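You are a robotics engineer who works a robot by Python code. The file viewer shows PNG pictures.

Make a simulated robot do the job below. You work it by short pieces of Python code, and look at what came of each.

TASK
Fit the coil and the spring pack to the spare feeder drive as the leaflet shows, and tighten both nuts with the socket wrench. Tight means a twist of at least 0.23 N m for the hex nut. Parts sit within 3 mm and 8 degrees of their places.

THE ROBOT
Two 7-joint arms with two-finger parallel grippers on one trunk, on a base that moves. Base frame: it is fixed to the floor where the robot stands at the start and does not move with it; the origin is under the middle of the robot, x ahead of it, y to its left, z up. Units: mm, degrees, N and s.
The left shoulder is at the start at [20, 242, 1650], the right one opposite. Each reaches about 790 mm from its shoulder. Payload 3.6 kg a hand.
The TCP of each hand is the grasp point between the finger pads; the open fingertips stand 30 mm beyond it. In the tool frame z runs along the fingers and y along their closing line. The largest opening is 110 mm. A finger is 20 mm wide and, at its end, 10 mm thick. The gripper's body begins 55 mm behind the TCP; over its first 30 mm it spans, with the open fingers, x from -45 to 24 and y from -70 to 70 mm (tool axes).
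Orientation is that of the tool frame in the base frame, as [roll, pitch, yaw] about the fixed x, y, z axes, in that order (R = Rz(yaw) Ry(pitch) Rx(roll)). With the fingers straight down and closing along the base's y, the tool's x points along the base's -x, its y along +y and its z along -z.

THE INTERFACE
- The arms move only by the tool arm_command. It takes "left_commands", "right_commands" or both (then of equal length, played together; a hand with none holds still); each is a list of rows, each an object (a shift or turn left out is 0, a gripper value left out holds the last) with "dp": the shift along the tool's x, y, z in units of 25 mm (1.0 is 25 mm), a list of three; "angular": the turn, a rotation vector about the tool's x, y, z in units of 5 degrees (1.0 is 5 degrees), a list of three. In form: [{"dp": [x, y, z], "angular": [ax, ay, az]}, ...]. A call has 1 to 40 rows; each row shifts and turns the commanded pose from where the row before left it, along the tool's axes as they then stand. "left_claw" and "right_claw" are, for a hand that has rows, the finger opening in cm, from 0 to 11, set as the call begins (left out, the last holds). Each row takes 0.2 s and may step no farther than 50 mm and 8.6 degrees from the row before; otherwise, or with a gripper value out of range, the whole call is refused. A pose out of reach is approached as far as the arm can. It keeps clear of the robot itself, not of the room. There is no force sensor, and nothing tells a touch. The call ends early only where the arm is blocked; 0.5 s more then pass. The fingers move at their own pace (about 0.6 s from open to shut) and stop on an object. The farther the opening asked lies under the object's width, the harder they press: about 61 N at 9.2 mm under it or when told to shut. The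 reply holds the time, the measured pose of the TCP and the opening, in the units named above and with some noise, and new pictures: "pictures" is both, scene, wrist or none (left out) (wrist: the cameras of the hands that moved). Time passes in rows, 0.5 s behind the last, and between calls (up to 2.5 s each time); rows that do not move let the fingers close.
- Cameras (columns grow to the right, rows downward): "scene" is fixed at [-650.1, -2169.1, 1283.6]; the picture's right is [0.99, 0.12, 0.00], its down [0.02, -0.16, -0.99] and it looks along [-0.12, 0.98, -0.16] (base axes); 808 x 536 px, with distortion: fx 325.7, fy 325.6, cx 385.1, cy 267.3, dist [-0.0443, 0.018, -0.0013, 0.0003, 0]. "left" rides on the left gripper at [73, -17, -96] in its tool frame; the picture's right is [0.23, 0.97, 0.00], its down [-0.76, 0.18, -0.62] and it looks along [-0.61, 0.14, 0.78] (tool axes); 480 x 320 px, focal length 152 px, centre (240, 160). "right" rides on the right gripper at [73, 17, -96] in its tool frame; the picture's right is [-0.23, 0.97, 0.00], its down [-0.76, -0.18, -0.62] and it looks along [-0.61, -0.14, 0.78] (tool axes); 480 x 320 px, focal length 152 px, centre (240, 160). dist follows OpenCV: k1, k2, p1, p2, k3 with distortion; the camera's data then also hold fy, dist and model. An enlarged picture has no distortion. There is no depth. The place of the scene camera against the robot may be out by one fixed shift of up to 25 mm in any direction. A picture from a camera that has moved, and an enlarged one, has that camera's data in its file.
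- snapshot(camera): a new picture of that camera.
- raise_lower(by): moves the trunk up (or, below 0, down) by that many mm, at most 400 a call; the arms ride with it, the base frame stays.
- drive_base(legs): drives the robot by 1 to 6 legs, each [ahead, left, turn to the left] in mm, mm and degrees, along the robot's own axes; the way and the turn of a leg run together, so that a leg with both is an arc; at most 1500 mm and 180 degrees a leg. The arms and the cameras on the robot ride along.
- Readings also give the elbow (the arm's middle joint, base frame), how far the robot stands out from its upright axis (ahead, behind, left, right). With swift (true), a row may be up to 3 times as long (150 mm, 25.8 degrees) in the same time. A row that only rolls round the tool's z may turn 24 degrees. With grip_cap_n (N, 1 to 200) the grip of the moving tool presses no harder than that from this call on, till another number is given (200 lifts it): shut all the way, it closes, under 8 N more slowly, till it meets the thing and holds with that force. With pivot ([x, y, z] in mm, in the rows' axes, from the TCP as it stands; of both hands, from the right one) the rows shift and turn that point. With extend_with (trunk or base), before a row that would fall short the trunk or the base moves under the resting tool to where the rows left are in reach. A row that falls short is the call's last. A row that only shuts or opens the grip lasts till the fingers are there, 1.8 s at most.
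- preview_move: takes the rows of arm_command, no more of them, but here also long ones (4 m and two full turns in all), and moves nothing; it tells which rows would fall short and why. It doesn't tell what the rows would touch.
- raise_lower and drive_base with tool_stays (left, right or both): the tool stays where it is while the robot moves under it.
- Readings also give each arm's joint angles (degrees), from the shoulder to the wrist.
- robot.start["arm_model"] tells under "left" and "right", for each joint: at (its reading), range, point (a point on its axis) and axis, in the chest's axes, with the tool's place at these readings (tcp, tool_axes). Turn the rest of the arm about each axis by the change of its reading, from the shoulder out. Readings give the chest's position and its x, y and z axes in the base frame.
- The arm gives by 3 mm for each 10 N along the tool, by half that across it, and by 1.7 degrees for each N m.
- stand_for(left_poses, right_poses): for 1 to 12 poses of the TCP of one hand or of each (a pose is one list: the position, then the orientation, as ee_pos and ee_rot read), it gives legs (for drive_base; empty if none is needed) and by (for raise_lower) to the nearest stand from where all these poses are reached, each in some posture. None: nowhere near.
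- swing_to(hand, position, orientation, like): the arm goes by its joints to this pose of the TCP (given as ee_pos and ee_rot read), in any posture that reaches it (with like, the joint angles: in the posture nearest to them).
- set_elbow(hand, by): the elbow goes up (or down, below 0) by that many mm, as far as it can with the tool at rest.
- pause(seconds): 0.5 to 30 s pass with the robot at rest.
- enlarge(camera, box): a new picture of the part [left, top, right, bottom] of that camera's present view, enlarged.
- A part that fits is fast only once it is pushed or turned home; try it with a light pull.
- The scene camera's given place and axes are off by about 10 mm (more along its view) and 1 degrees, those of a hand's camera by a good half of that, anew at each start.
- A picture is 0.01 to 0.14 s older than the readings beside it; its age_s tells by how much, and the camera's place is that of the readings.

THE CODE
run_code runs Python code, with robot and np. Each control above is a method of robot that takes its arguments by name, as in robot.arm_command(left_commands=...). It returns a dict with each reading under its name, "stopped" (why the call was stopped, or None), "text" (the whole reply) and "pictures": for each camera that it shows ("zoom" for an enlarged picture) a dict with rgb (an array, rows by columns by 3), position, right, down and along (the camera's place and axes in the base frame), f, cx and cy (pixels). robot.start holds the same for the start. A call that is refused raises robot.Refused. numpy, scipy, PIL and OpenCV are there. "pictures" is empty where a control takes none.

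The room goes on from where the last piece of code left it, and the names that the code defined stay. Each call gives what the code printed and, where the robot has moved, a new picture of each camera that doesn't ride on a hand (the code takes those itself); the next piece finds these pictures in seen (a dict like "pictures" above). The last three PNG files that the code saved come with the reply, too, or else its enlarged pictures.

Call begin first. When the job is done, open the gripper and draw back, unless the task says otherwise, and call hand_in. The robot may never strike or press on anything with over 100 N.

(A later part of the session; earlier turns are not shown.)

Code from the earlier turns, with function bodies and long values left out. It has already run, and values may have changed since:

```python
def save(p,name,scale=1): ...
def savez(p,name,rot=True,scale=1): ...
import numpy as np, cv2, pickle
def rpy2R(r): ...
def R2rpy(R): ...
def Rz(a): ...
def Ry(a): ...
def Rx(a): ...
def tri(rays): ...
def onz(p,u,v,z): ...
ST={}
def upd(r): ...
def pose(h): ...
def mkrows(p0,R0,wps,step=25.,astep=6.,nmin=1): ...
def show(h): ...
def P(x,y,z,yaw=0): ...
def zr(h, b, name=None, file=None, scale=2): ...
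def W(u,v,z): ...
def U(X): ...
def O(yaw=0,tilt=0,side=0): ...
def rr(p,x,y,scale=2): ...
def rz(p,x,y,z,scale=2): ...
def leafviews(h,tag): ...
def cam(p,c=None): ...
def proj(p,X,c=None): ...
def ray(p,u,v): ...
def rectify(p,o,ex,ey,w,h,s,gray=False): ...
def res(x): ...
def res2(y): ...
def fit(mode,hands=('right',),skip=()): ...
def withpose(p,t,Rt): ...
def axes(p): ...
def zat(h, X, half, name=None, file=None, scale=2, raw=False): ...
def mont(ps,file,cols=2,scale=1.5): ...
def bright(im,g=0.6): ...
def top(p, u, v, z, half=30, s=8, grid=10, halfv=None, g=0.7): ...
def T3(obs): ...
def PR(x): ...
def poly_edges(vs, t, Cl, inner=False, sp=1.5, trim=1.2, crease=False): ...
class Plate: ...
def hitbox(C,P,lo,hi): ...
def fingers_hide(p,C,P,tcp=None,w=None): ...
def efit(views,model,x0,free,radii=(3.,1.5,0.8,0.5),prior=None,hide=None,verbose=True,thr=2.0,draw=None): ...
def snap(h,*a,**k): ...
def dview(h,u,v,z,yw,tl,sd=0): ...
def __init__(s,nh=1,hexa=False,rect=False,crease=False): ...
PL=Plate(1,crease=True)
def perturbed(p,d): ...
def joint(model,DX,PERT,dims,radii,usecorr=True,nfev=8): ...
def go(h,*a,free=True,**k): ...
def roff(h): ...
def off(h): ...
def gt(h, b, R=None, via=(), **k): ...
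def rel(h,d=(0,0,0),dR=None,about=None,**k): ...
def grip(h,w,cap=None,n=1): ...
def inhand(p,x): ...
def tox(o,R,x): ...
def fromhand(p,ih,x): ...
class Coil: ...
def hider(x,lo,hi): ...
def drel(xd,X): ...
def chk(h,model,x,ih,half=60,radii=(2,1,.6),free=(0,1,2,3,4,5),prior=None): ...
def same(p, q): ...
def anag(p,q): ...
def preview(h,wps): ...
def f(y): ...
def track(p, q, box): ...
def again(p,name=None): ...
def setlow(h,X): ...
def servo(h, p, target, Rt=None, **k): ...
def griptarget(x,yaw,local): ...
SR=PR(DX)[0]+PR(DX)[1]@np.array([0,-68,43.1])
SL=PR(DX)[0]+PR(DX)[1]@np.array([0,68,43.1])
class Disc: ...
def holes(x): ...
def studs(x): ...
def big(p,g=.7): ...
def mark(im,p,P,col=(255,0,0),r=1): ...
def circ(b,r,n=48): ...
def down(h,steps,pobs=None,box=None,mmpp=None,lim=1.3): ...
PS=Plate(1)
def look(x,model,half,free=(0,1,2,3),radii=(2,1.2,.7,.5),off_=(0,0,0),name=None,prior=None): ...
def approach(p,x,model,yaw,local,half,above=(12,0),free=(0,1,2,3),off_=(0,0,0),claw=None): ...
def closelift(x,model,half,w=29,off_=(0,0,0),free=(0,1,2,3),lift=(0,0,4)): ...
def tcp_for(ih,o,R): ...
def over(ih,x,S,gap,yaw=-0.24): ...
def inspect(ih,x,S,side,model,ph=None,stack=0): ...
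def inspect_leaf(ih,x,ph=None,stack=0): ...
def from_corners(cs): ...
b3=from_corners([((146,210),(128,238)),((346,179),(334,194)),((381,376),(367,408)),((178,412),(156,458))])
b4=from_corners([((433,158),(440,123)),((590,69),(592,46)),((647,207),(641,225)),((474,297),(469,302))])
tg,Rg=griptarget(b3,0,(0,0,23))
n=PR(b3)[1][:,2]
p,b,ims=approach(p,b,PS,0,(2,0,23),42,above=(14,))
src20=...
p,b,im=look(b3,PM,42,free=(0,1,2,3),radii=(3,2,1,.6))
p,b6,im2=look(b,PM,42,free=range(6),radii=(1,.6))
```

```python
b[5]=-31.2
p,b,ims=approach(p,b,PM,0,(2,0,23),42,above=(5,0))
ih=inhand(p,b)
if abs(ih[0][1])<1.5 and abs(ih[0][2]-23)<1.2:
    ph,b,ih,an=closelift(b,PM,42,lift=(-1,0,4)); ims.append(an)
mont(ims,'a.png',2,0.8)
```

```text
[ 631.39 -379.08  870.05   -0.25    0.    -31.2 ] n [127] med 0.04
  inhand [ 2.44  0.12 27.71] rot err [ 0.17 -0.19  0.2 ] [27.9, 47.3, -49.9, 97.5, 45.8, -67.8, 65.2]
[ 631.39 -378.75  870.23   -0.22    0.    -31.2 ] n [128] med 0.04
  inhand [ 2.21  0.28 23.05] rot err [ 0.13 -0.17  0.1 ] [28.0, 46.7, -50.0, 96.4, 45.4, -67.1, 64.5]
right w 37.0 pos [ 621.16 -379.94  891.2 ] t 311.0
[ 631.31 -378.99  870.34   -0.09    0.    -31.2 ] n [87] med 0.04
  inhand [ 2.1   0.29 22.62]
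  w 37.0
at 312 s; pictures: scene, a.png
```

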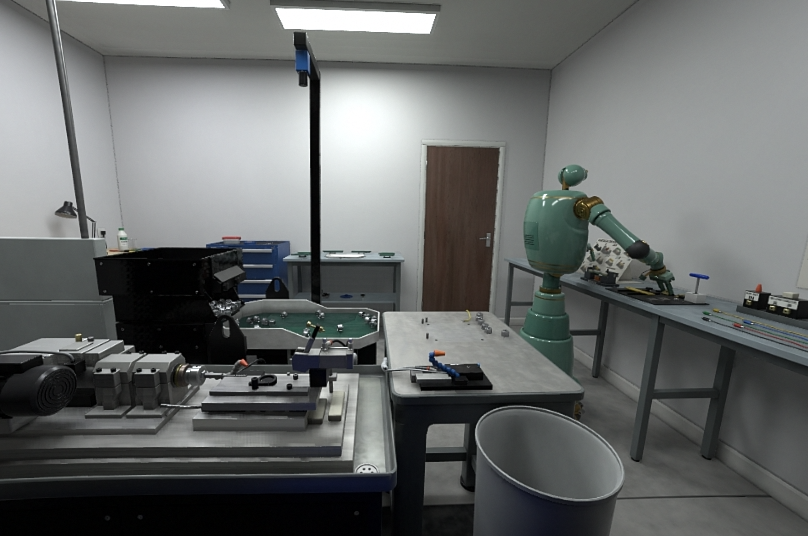

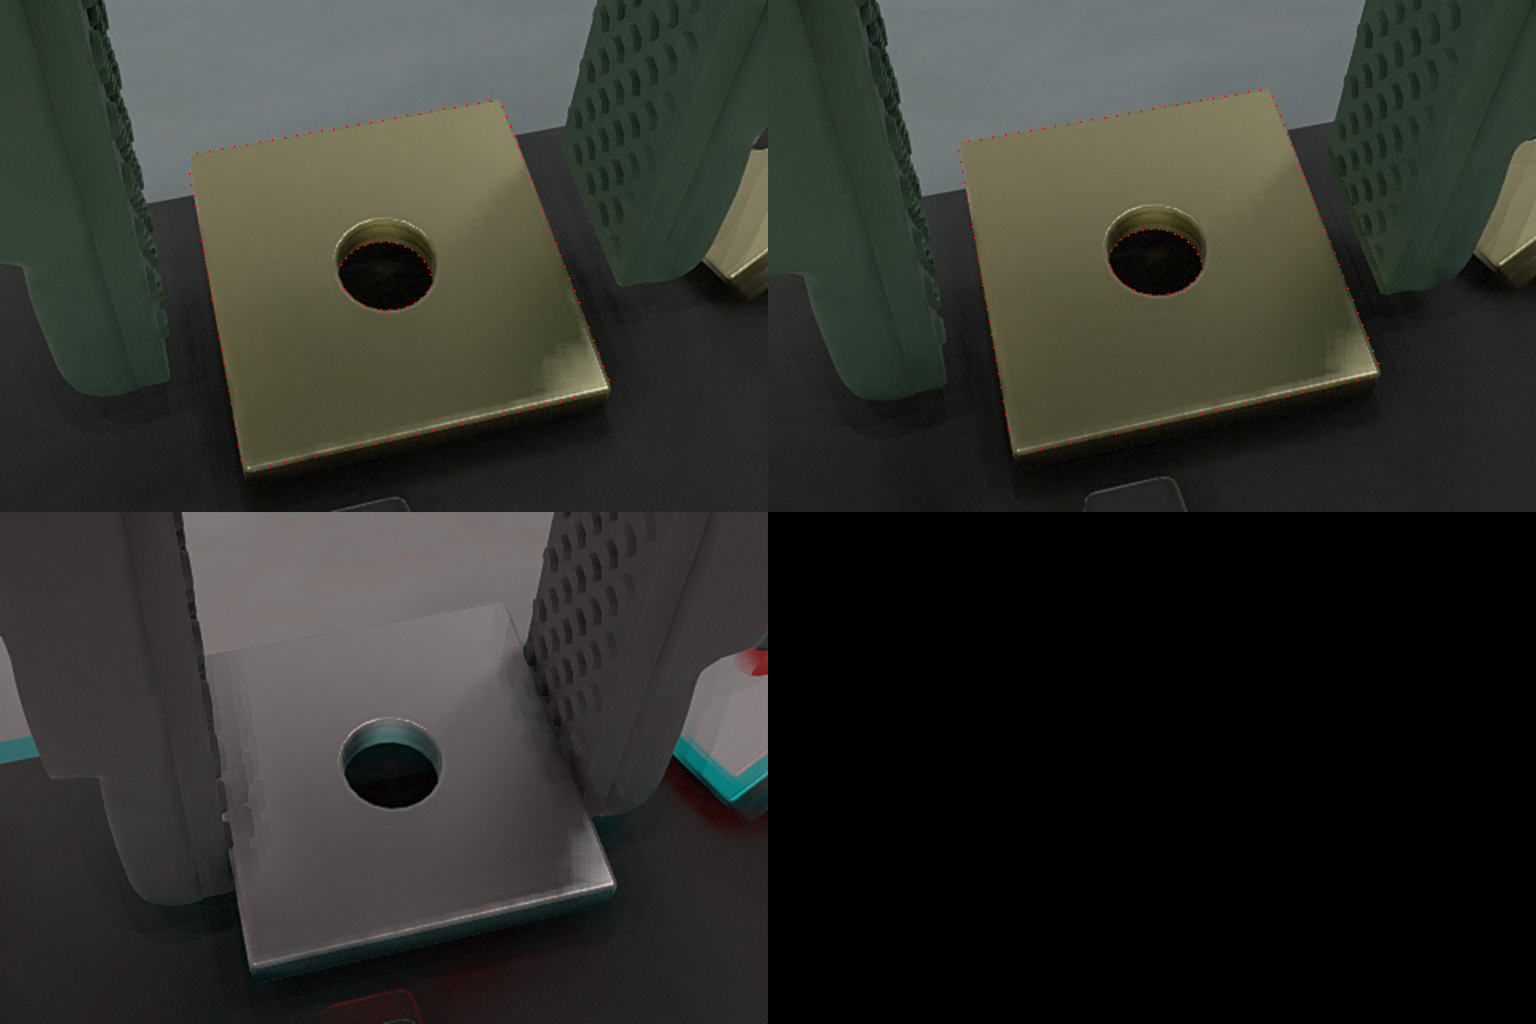

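```python
ih=(ih[0],ih[1]@Rz(-90))
rel('right',(-30,10,85),step=12,quiet=True); print(ST['right_grip_width'])
t,Rt=over(ih,b,SL,18)
gt('right',t,Rt,via=[((545,-260,1003),O(45,5)),((500,-130,1003),None)],step=18,astep=5)
t,Rt=over(ih,b,SL,2.8)
gt('right',t,Rt,step=5,settle=1)
pr,pL,h,zs=inspect(ih,b,SL,1,PS,ph,stack=15)
```

```text
37.0
right at [477.4 126.5 999.6] [179.9, -0.3, -80.6] err [ 1.58 -1.17  1.42] [-0.08  0.11 -0.05] w 37.0 q [59.0, -10.2, -77.0, 78.7, 96.5, -124.6, 35.7]
right at [478.7 125.9 984.9] [179.9, -0.3, -80.6] err [ 2.94 -1.78  1.93] [-0.09  0.1  -0.05] w 37.0 q [57.3, -10.2, -77.3, 77.3, 93.4, -122.3, 33.2]
left cam: du(stud-hole) -0.96 gap 2.19  right cam hole [491.29  39.28 961.19] nominal stud [490.46  39.45 954.2 ]
at 322 s; pictures: scene, a.png
```

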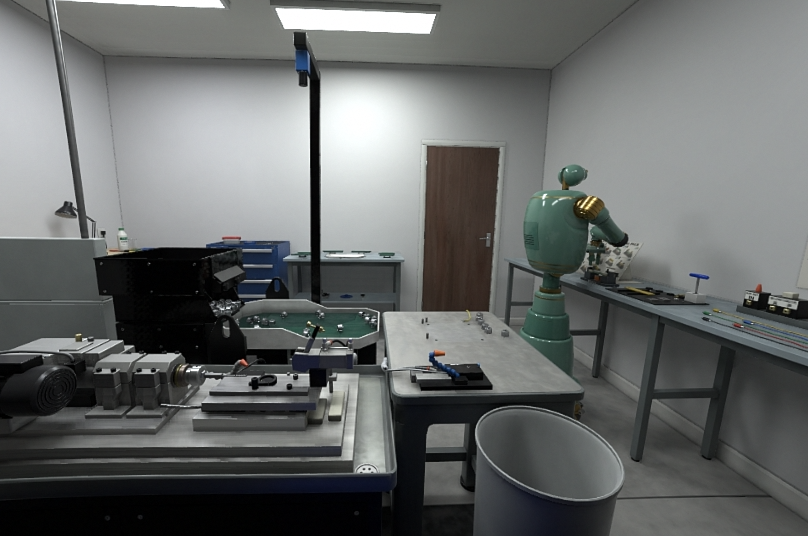

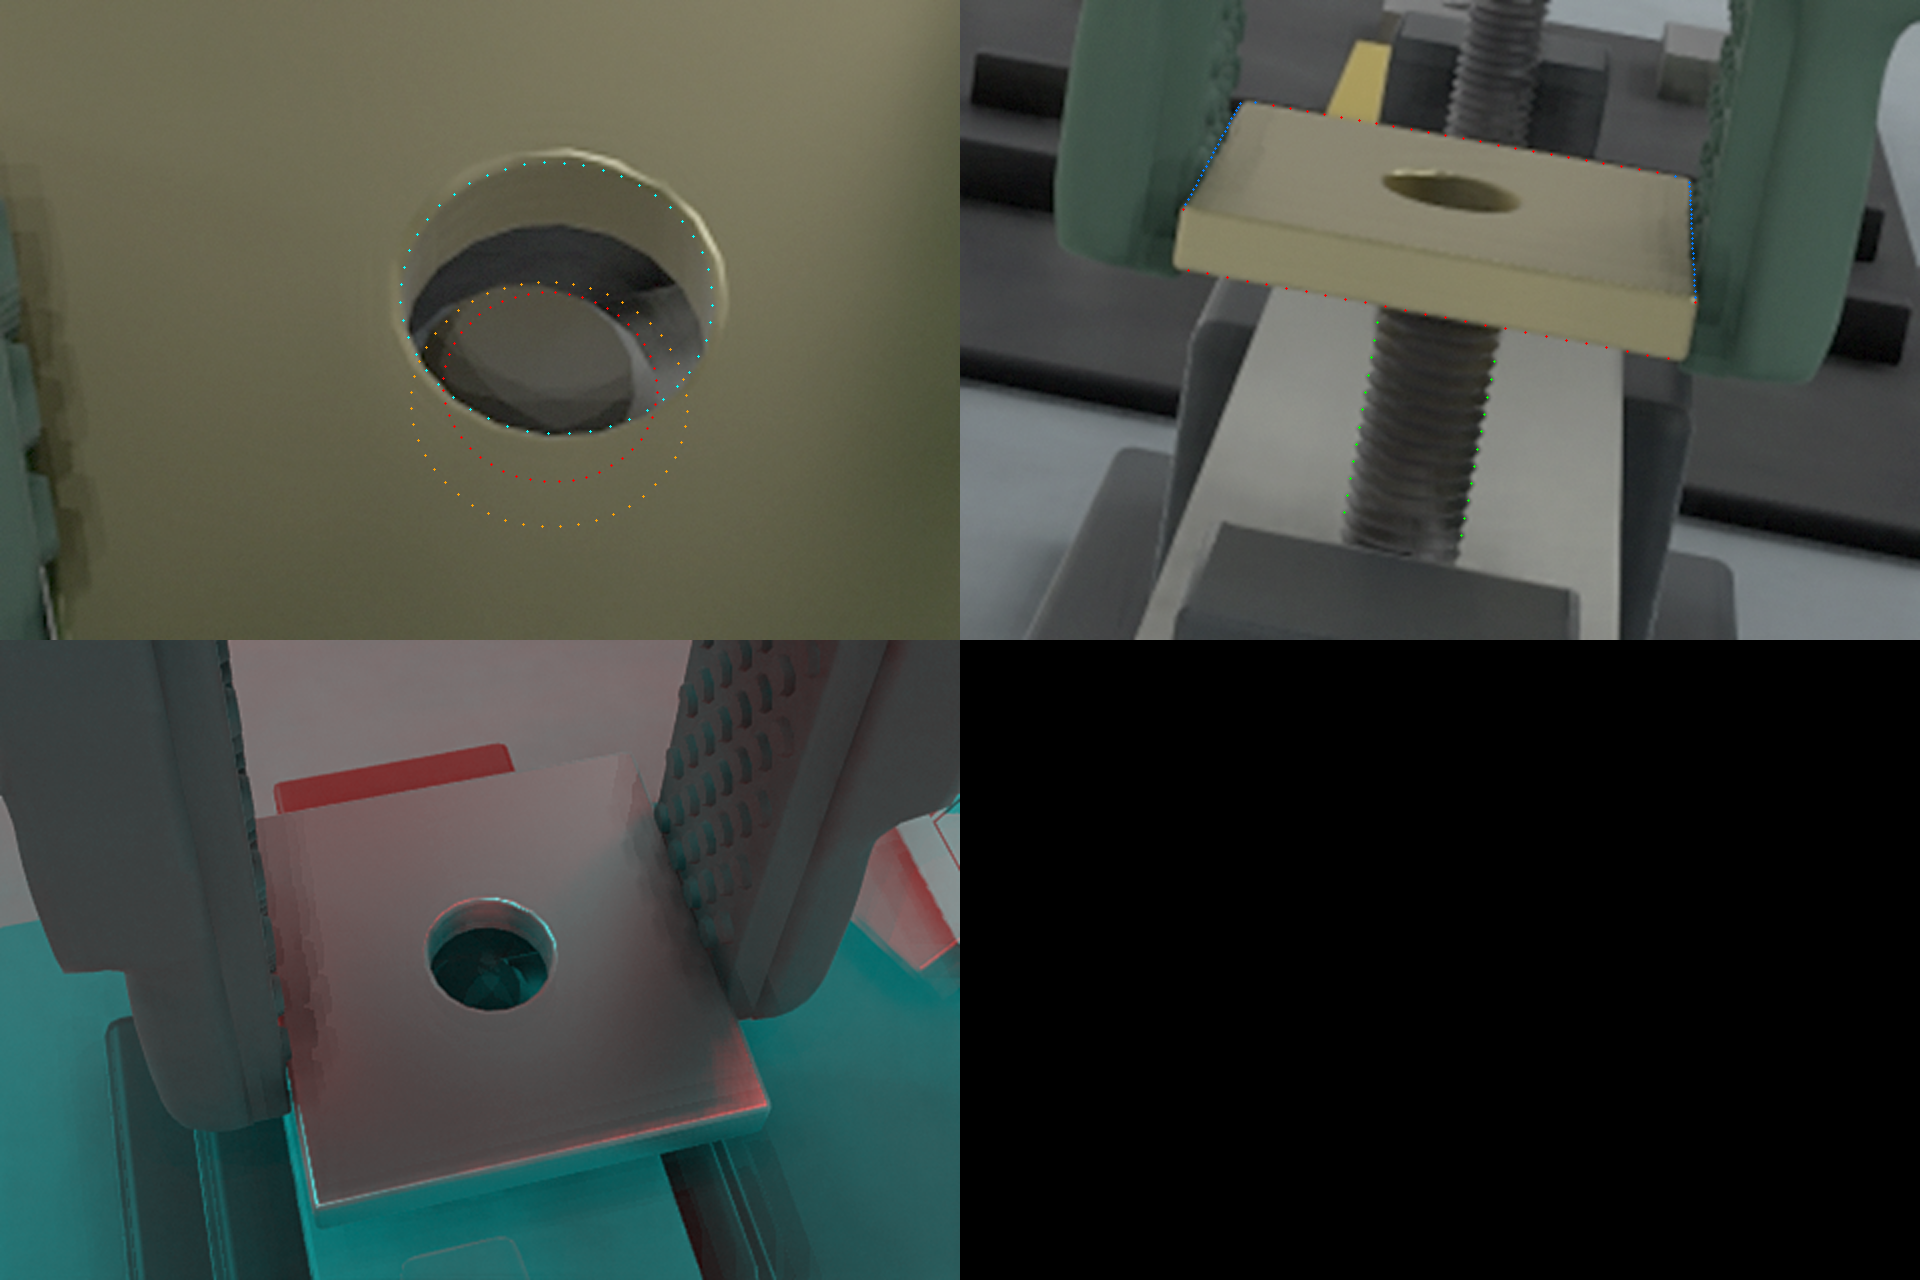

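```python
rel('right',(-0.7,0,-1),quiet=True,free=False)
pL=zat('left',SL+[0,0,-3],38,'pL')
ims=down('right',[2,2,2,2],pL,(230,170,420,320),235/pL['f']/2/0.95)
mont([big(ims[-1]),anag(ph,again(ph))],'a.png',2,1)
```

```text
cmd 2.0 read z 980.8 (lag -0.0) moved 2.25 rot [179.8, -0.3, -80.6] seen 1.7 (0.97)
cmd 4.0 read z 979.3 (lag 0.5) moved 2.28 rot [179.9, -0.3, -80.6] seen 3.4 (0.93)
cmd 6.0 read z 977.3 (lag 0.5) moved 2.02 rot [179.9, -0.3, -80.6] seen 5.6 (0.89)
cmd 8.0 read z 975.8 (lag 1.0) moved 1.66 rot [179.9, -0.3, -80.6] seen 8.0 (0.86)
at 324 s; pictures: scene, a.png
```

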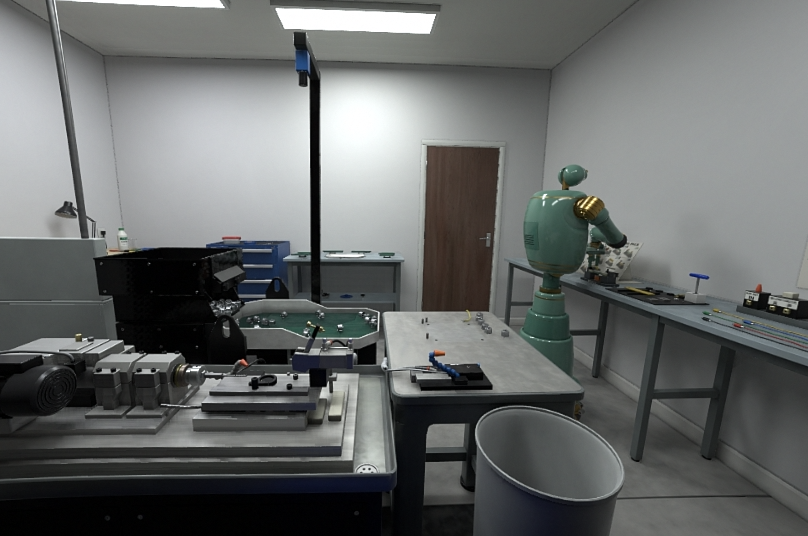

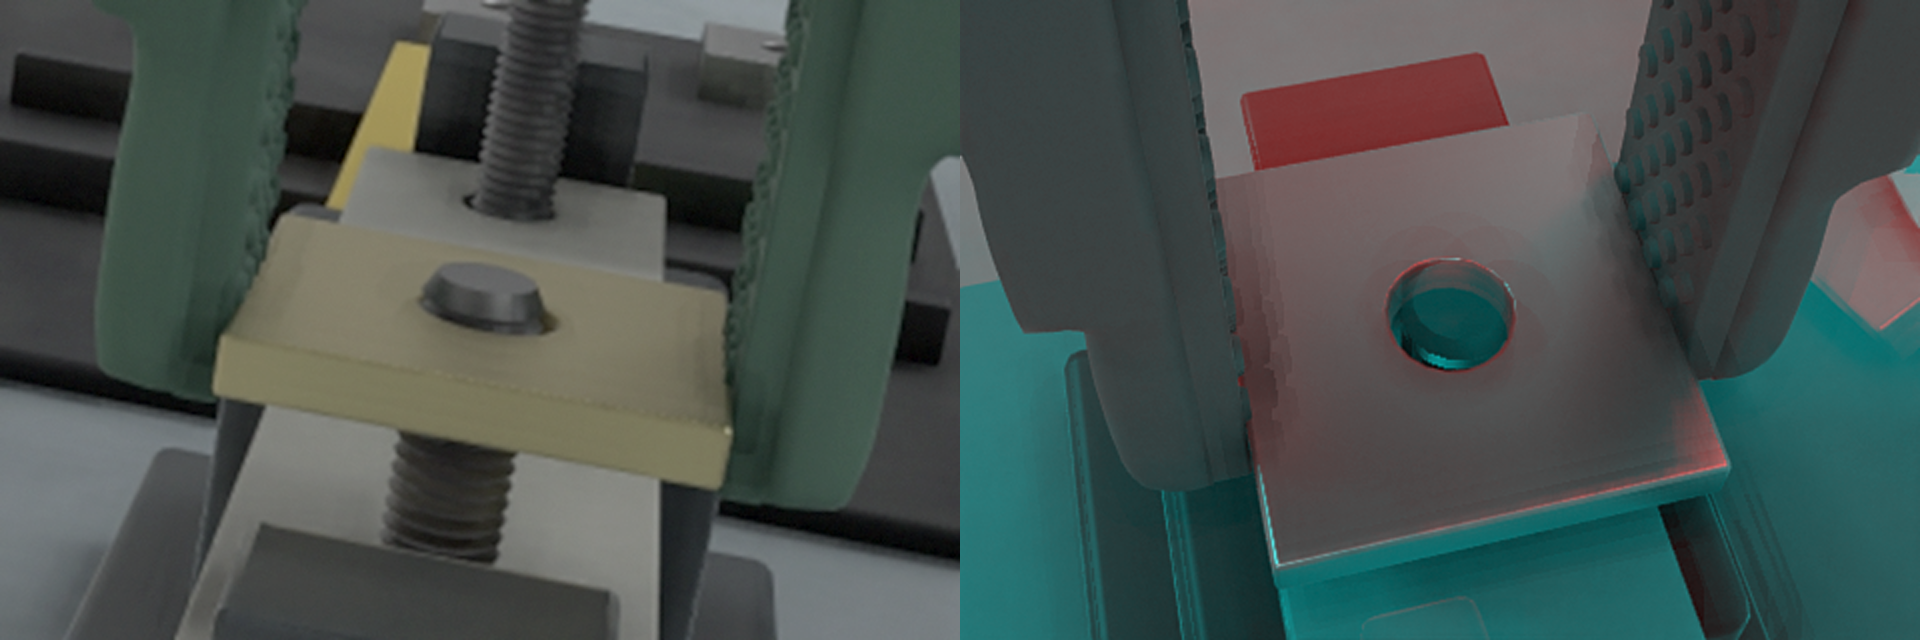

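```python
down('right',[5,4,4,7.5])
grip('right',48)
rel('right',(0,0,55),step=15,quiet=True)
p,xx,im0=look(np.r_[U(SL)[:2],927.5,-0.24,0,0,38,38,4.2,10.8,0],PL,60,radii=(1.5,1,.6))
tg,Rg=griptarget(b4,-90,(0,-2,23)); n=PR(b4)[1][:,2]
preview('right',[(W(510,-150,1010),O(60)),(W(560,-300,1010),O(0)),(W(610,-340,1000),O(-70,15)),(tg+n*90,Rg),(tg,Rg)])
gt('right',U(tg+n*90),Rg,via=[((510,-150,1010),O(60)),((560,-300,1010),O(0)),((610,-340,1000),O(-70,15))],claw=47,settle=1); print(U(ST['right_elbow']))
mont([im0,big(snap('right'))],'a.png',2,1)
savez(snap('scene',box=[620,225,720,315]),'b.png',rot=False)
```

```text
cmd 5.0 read z 969.4 (lag -0.4) moved 6.52 rot [179.9, -0.3, -80.6]
cmd 9.0 read z 966.1 (lag 0.3) moved 3.38 rot [179.9, -0.3, -80.6]
cmd 13.0 read z 962.1 (lag 0.3) moved 4.19 rot [179.9, -0.3, -80.6]
cmd 20.5 read z 955.7 (lag 1.4) moved 6.59 rot [179.9, -0.3, -80.6]
right w 47.9 pos [490.75  43.14 954.4 ] t 328.5
[490.1   39.85 929.49  -0.46   0.     0.  ] n [118] med 0.05
every row is in reach
right at [ 702.8 -262.7  967.7] [179.6, 29.2, 99.7] err [-1.06 -1.19 -1.16] [0.19 0.04 0.06] w 47.9 q [92.4, 26.5, -126.7, 75.9, 106.6, -91.7, 172.6]
[ 464.94 -441.24 1299.2 ]
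at 338 s; pictures: scene, a.png, b.png
```

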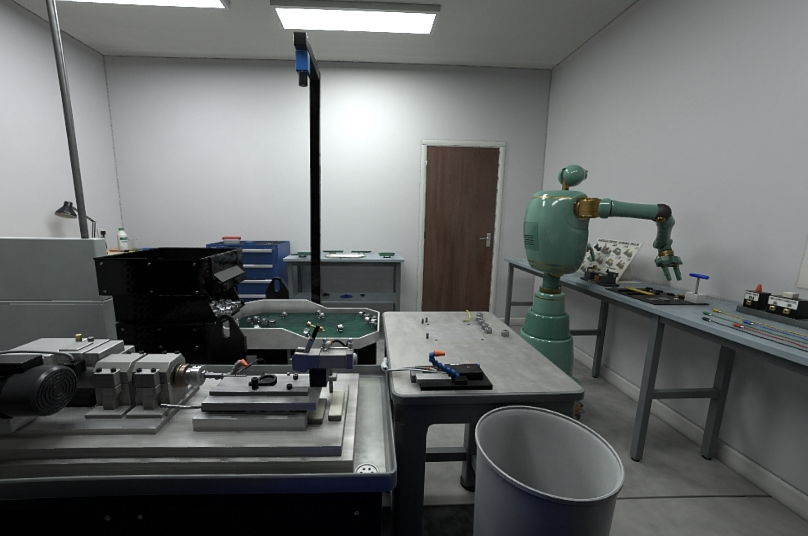

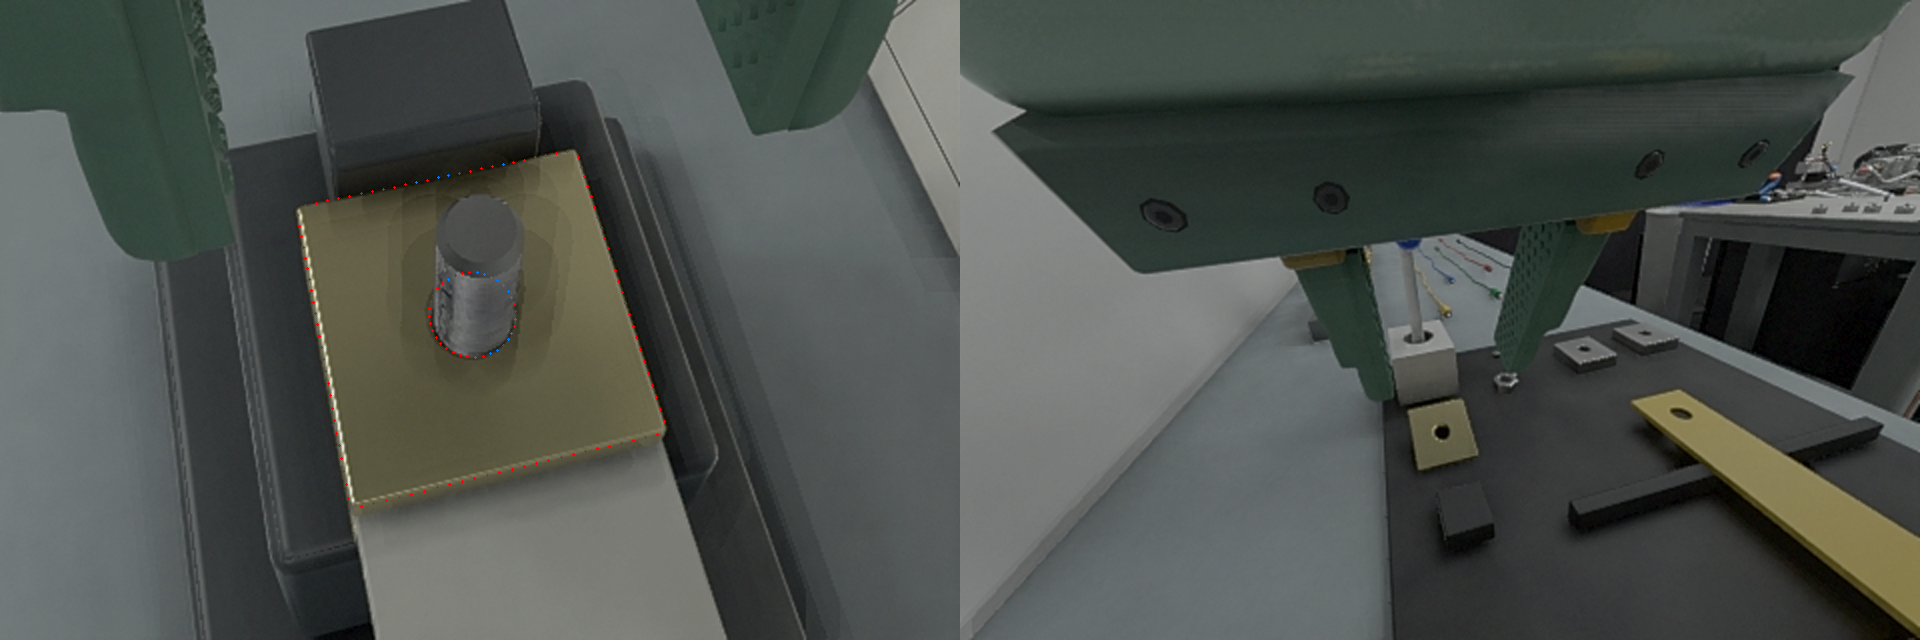

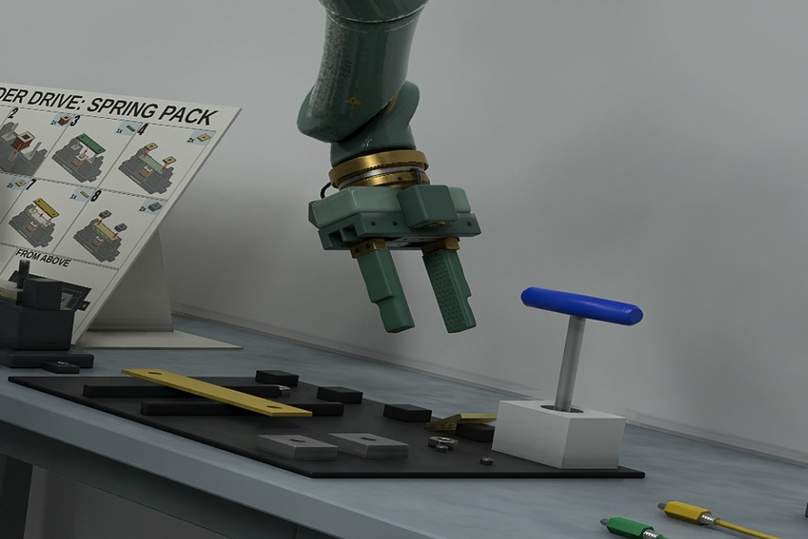

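```python
gt('right',U(tg+n*35),Rg,step=15,settle=1)
p,b,im=look(b4,PM,42,free=(0,1,2,3),radii=(3,2,1,.6))
p,b6,im2=look(b,PM,42,free=range(6),radii=(1,.6))
print(inhand(p,b)[0]); mont([im,im2],'a.png',2,1)
```

```text
right at [ 707.7 -290.5  919.7] [179.7, 29.2, 99.7] err [-0.96 -2.44 -1.31] [0.21 0.1  0.02] w 47.9 q [85.5, 27.0, -126.4, 69.0, 100.8, -85.5, 167.4]
[ 649.54 -435.42  871.03   -0.26  -29.4     0.  ] n [129] med 0.02
[ 649.53 -435.57  870.92   -0.42  -29.68    0.27] n [129] med 0.01
[ 0.78  2.01 56.64]
at 339 s; pictures: scene, a.png
```

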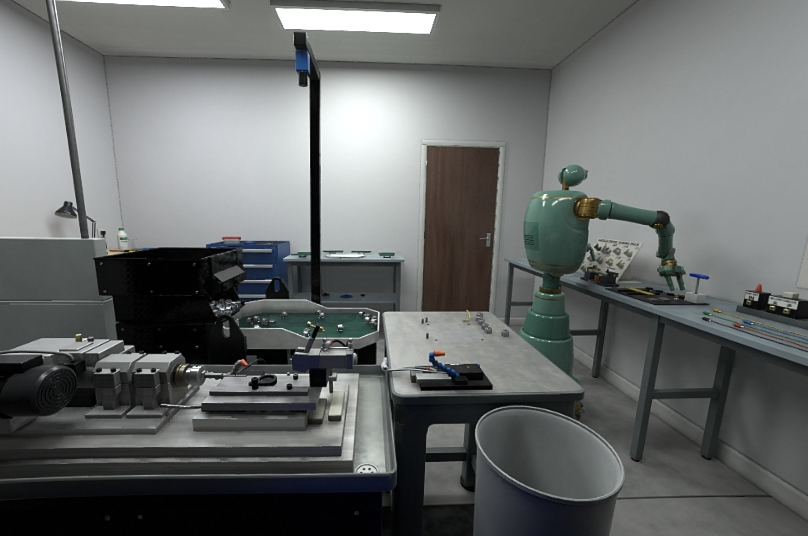

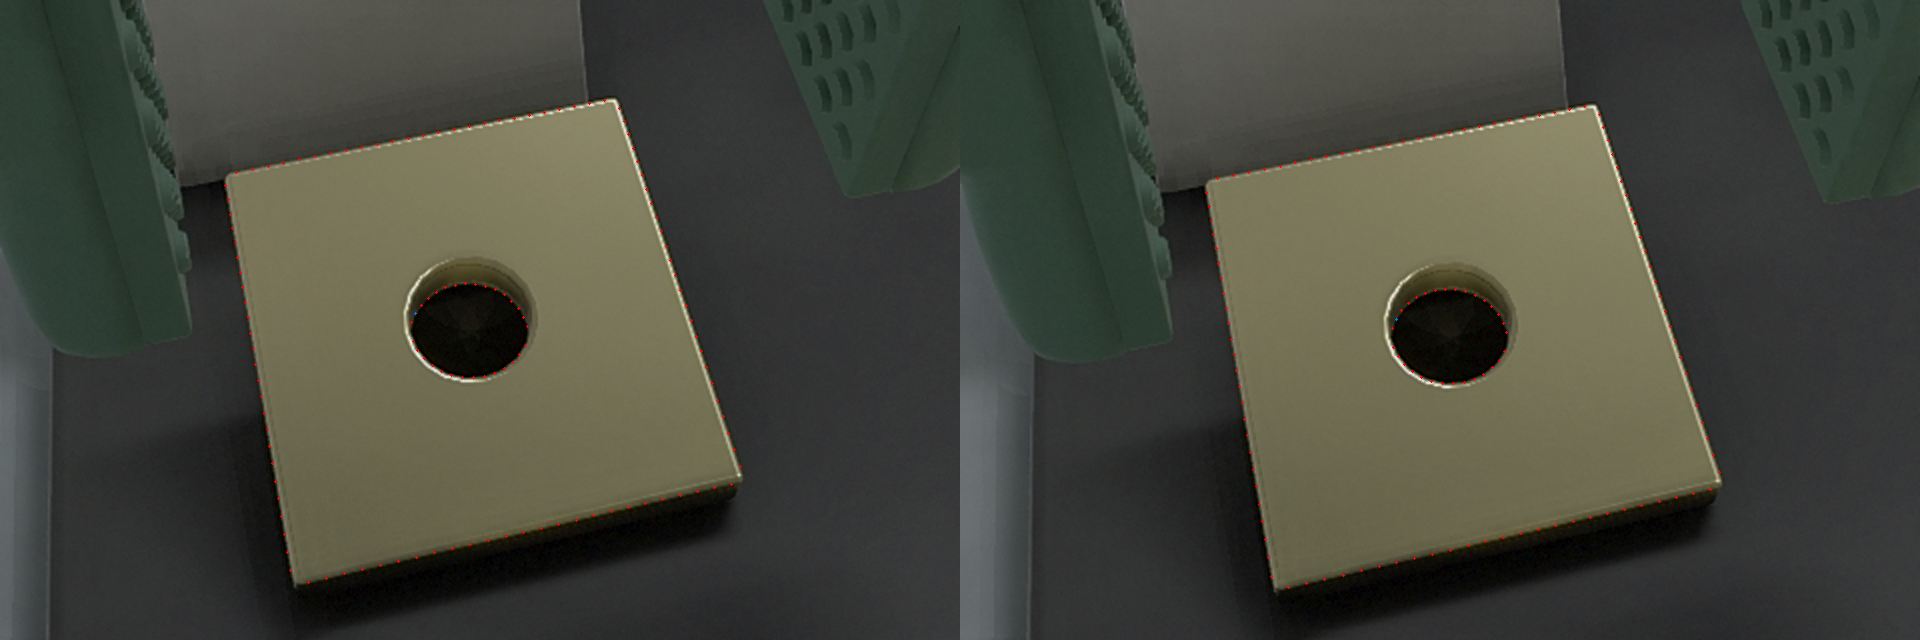

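```python
p,b,ims=approach(p,b,PM,-90,(0,-2,23),42,above=(10,0))
ih=inhand(p,b)
if abs(ih[0][1])<1.5 and abs(ih[0][2]-23)<1.2:
    ph,b,ih,an=closelift(b,PM,42,lift=(0,1,4)); ims.append(an)
mont(ims,'a.png',2,0.8)
```

```text
[ 649.06 -435.14  870.6    -0.21  -29.4     0.  ] n [129] med 0.02
  inhand [ 1.93 -0.31 32.67] rot err [0.33 0.06 0.08] [82.2, 26.2, -126.0, 63.9, 99.1, -83.1, 164.3]
[ 649.49 -436.12  870.39   -0.18  -29.4     0.  ] n [125] med 0.03
  inhand [ 1.78  0.62 24.1 ] rot err [-0.19 -0.07  0.13] [81.1, 26.5, -125.7, 62.9, 98.3, -81.6, 163.0]
right w 36.8 pos [ 647.17 -425.34  890.9 ] t 342.3
[ 649.3  -435.68  870.77   -0.16  -29.4     0.  ] n [86] med 0.02
  inhand [ 1.87  0.35 23.41]
  w 36.8
at 343 s; pictures: scene, a.png
```

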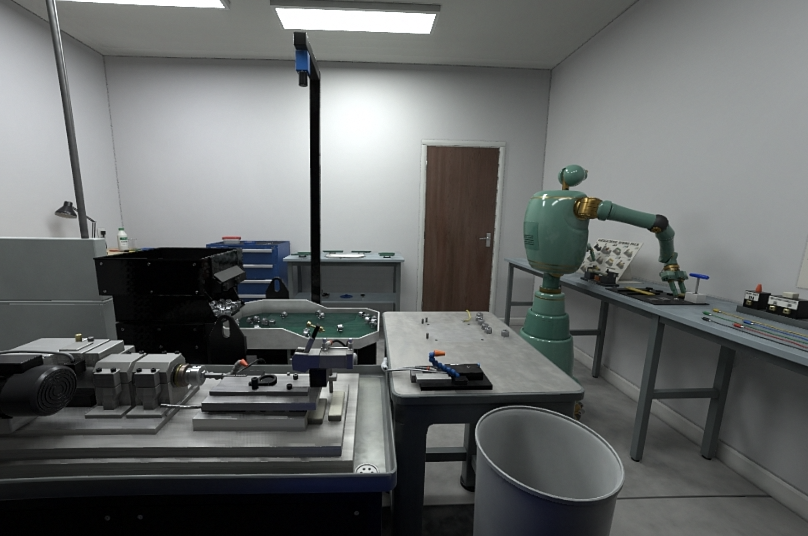

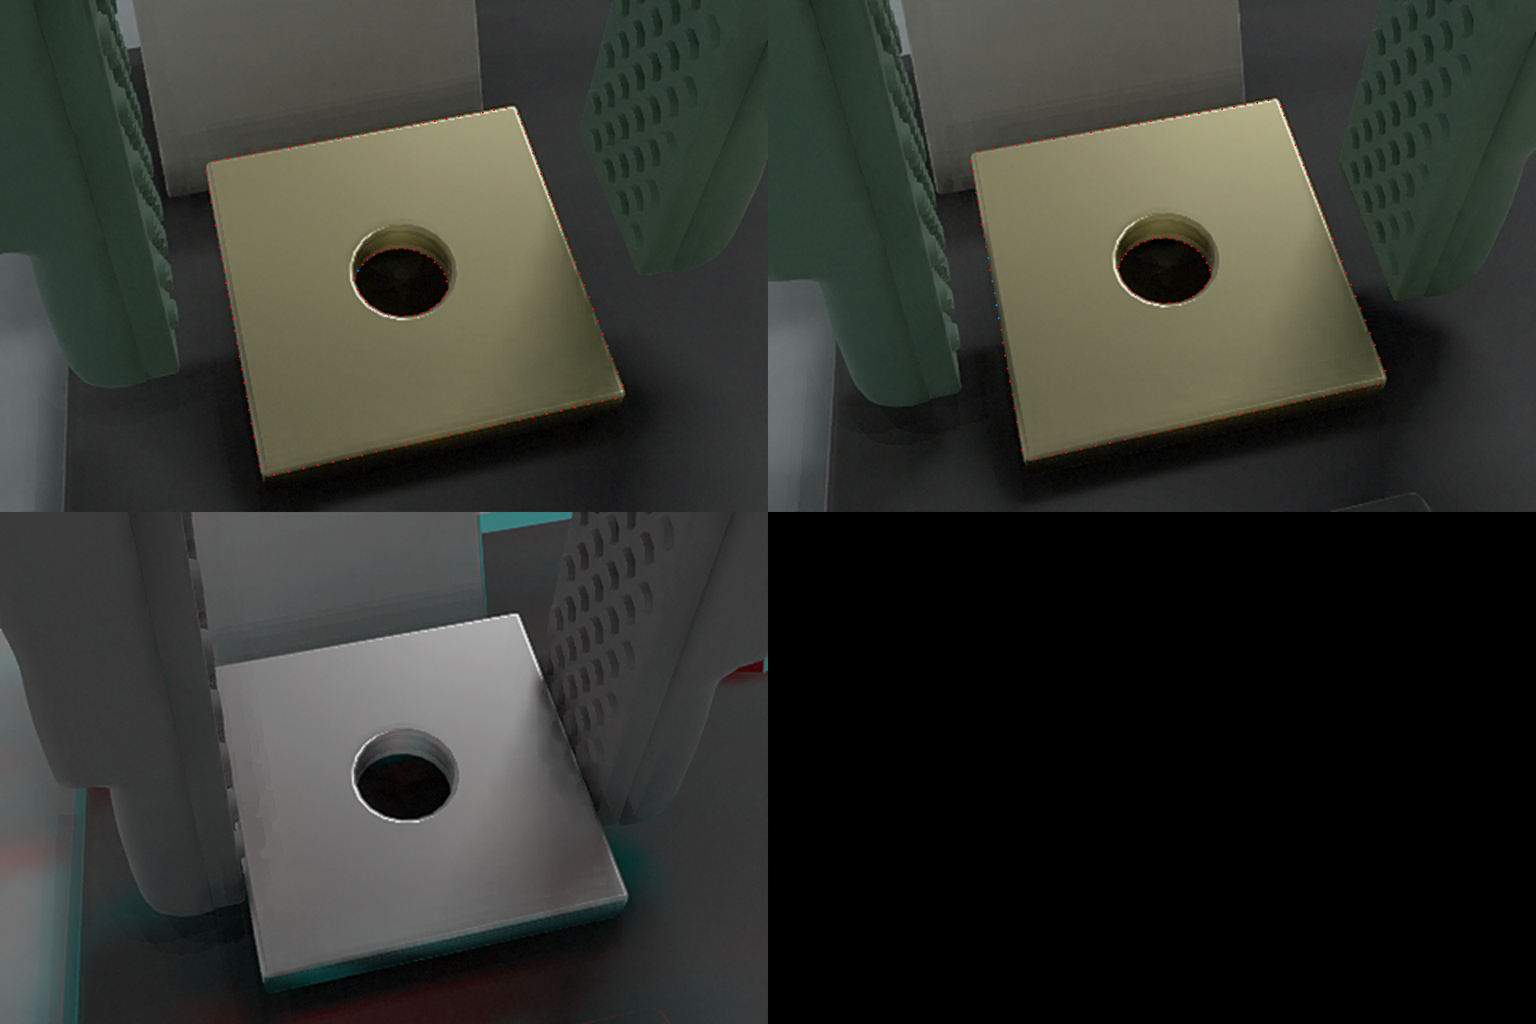

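```python
ih=(ih[0],ih[1]@Rz(180))
rel('right',(0,34,62),step=12,quiet=True); print(ST['right_grip_width'])
t,Rt=over(ih,b,SR,18)
gt('right',t,Rt,via=[((610,-340,995),O(-65,15)),((560,-300,1005),O(0)),((510,-180,1005),O(60))],step=18,astep=5)
t,Rt=over(ih,b,SR,2.8)
gt('right',t,Rt,step=5,settle=1)
pr,pL,h,zs=inspect(ih,b,SR,-1,PS,ph,stack=15)
```

```text
36.8
right at [497.3  -9.3 999.8] [-179.5, 0.0, -80.3] err [-1.93 -2.98  0.34] [ 0.25 -0.14  0.02] w 36.8 q [85.3, 14.7, -106.1, 105.9, 103.1, -89.2, 30.7]
right at [499.6  -6.6 983.6] [-179.9, -0.2, -80.5] err [ 0.26 -0.37 -0.72] [ 0.01  0.18 -0.18] w 36.8 q [83.4, 14.2, -106.8, 104.0, 101.5, -88.4, 29.6]
left cam: du(stud-hole) -0.65 gap 0.93  right cam hole [490.25 -96.23 960.66] nominal stud [489.9  -96.55 954.2 ]
at 354 s; pictures: scene, a.png
```

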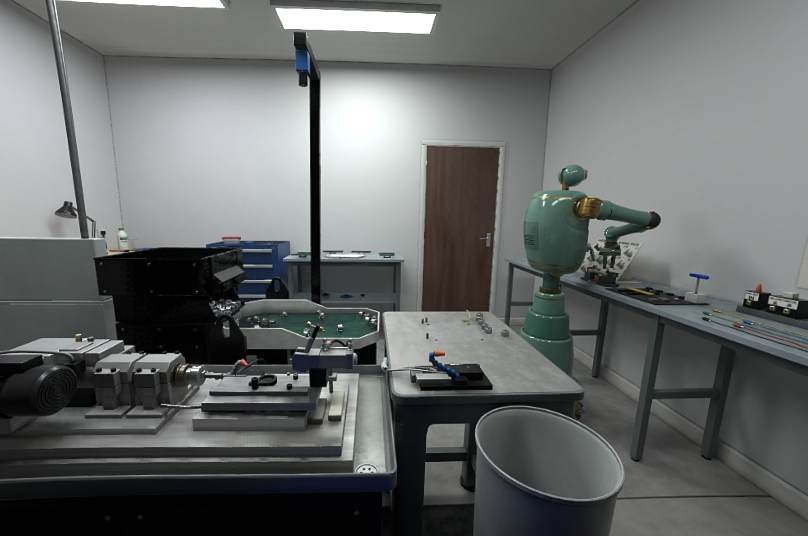

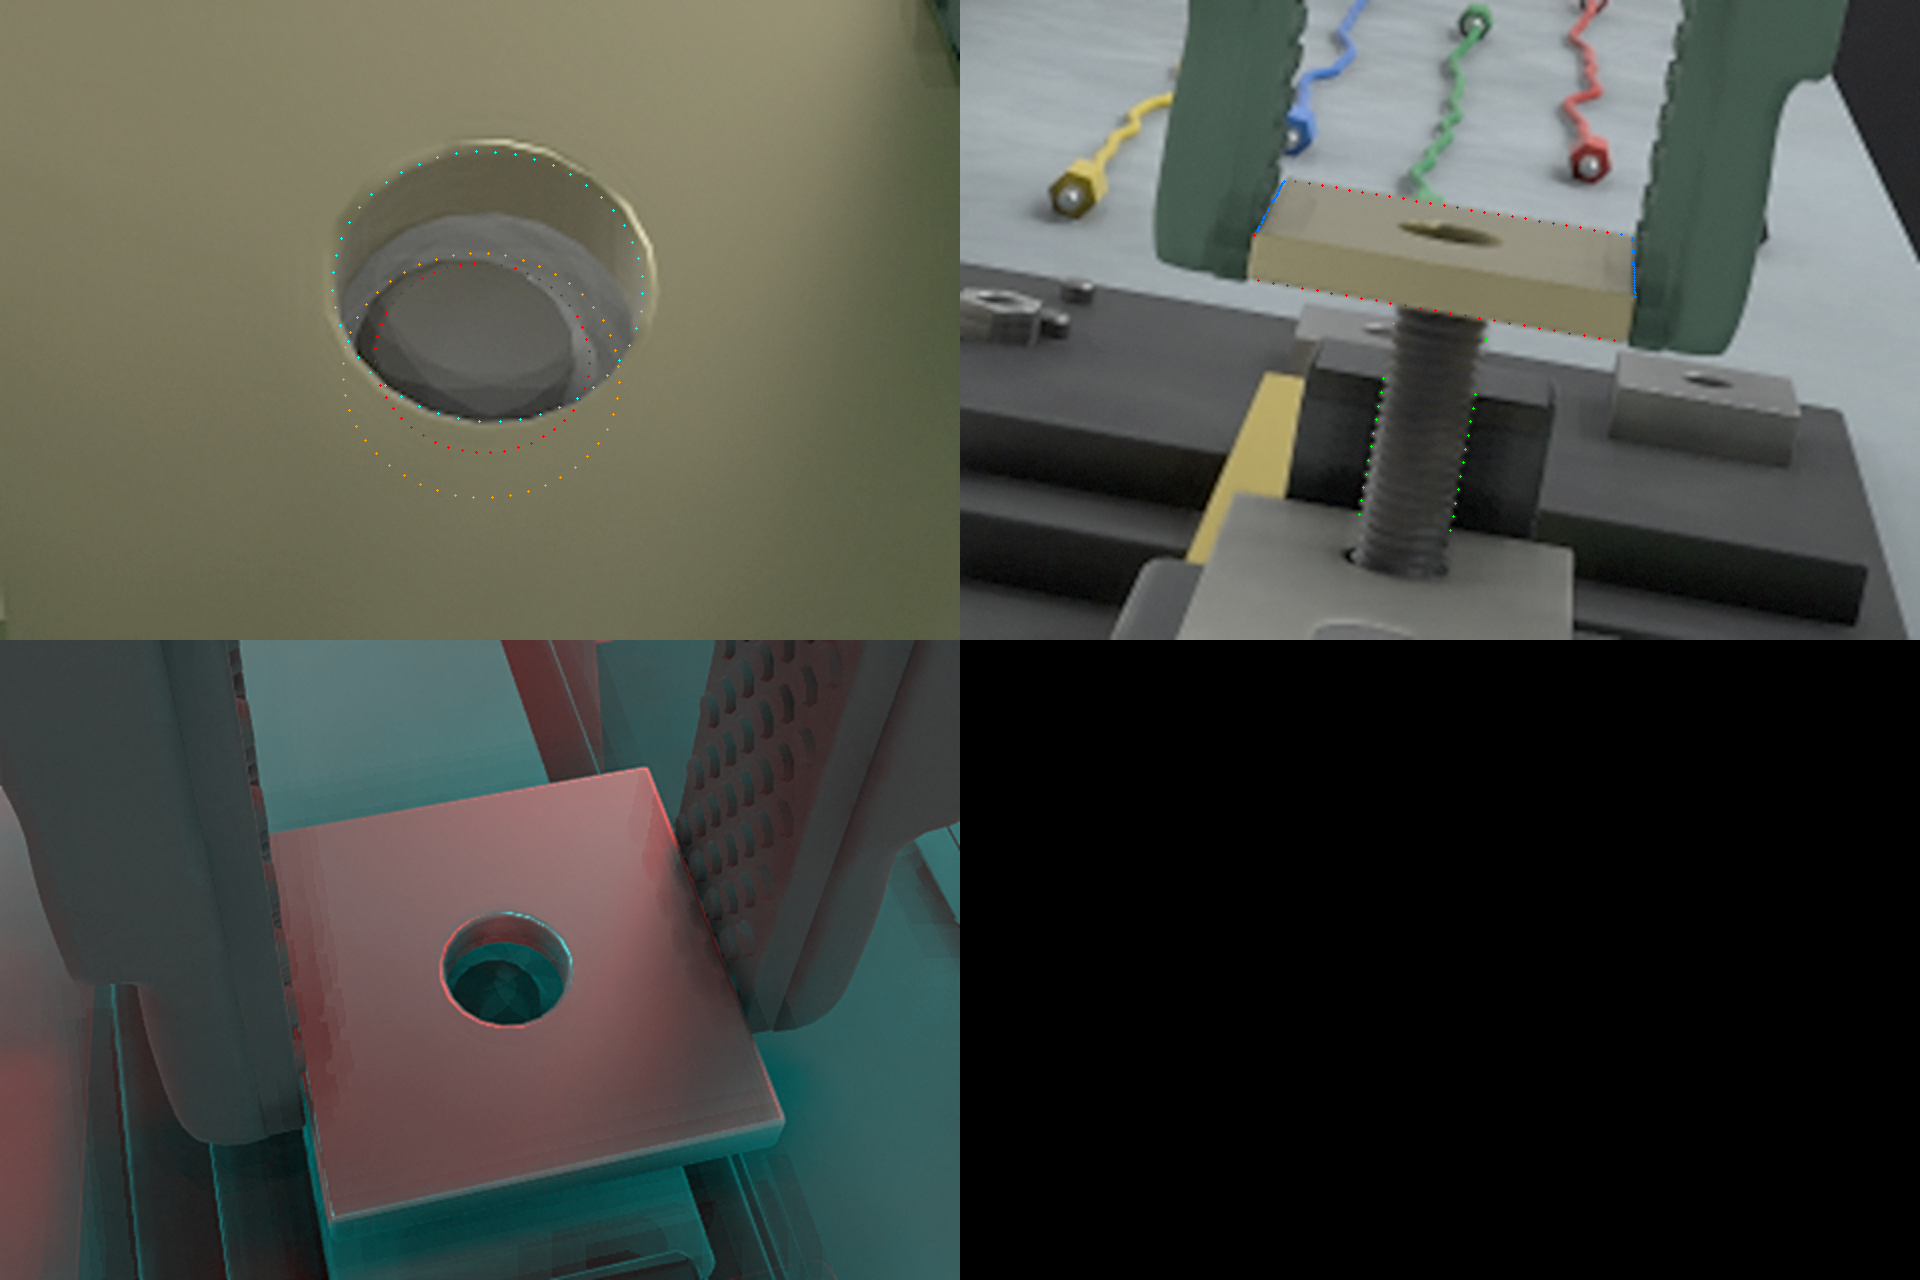

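```python
rel('right',(-0.5,-0.1,0),quiet=True,free=False)
pL=zat('left',SR+[0,0,-3],38,'pL')
ims=down('right',[2,2,2,2],pL,(200,200,400,310),368/pL['f']/2/0.98)
mont([big(ims[-1]),anag(ph,again(ph))],'a.png',2,1)
```

```text
cmd 2.0 read z 981.1 (lag -1.5) moved 4.07 rot [-179.8, -0.2, -80.5] seen 1.7 (0.76)
cmd 4.0 read z 980.2 (lag -0.4) moved 1.18 rot [-179.8, -0.2, -80.5] seen 55.9 (0.62)
cmd 6.0 read z 978.6 (lag 0.0) moved 1.63 rot [-179.9, -0.2, -80.6] seen 56.0 (0.62)
cmd 8.0 read z 976.4 (lag -0.2) moved 2.38 rot [-179.8, -0.1, -80.5] seen 56.0 (0.62)
at 357 s; pictures: scene, a.png
```

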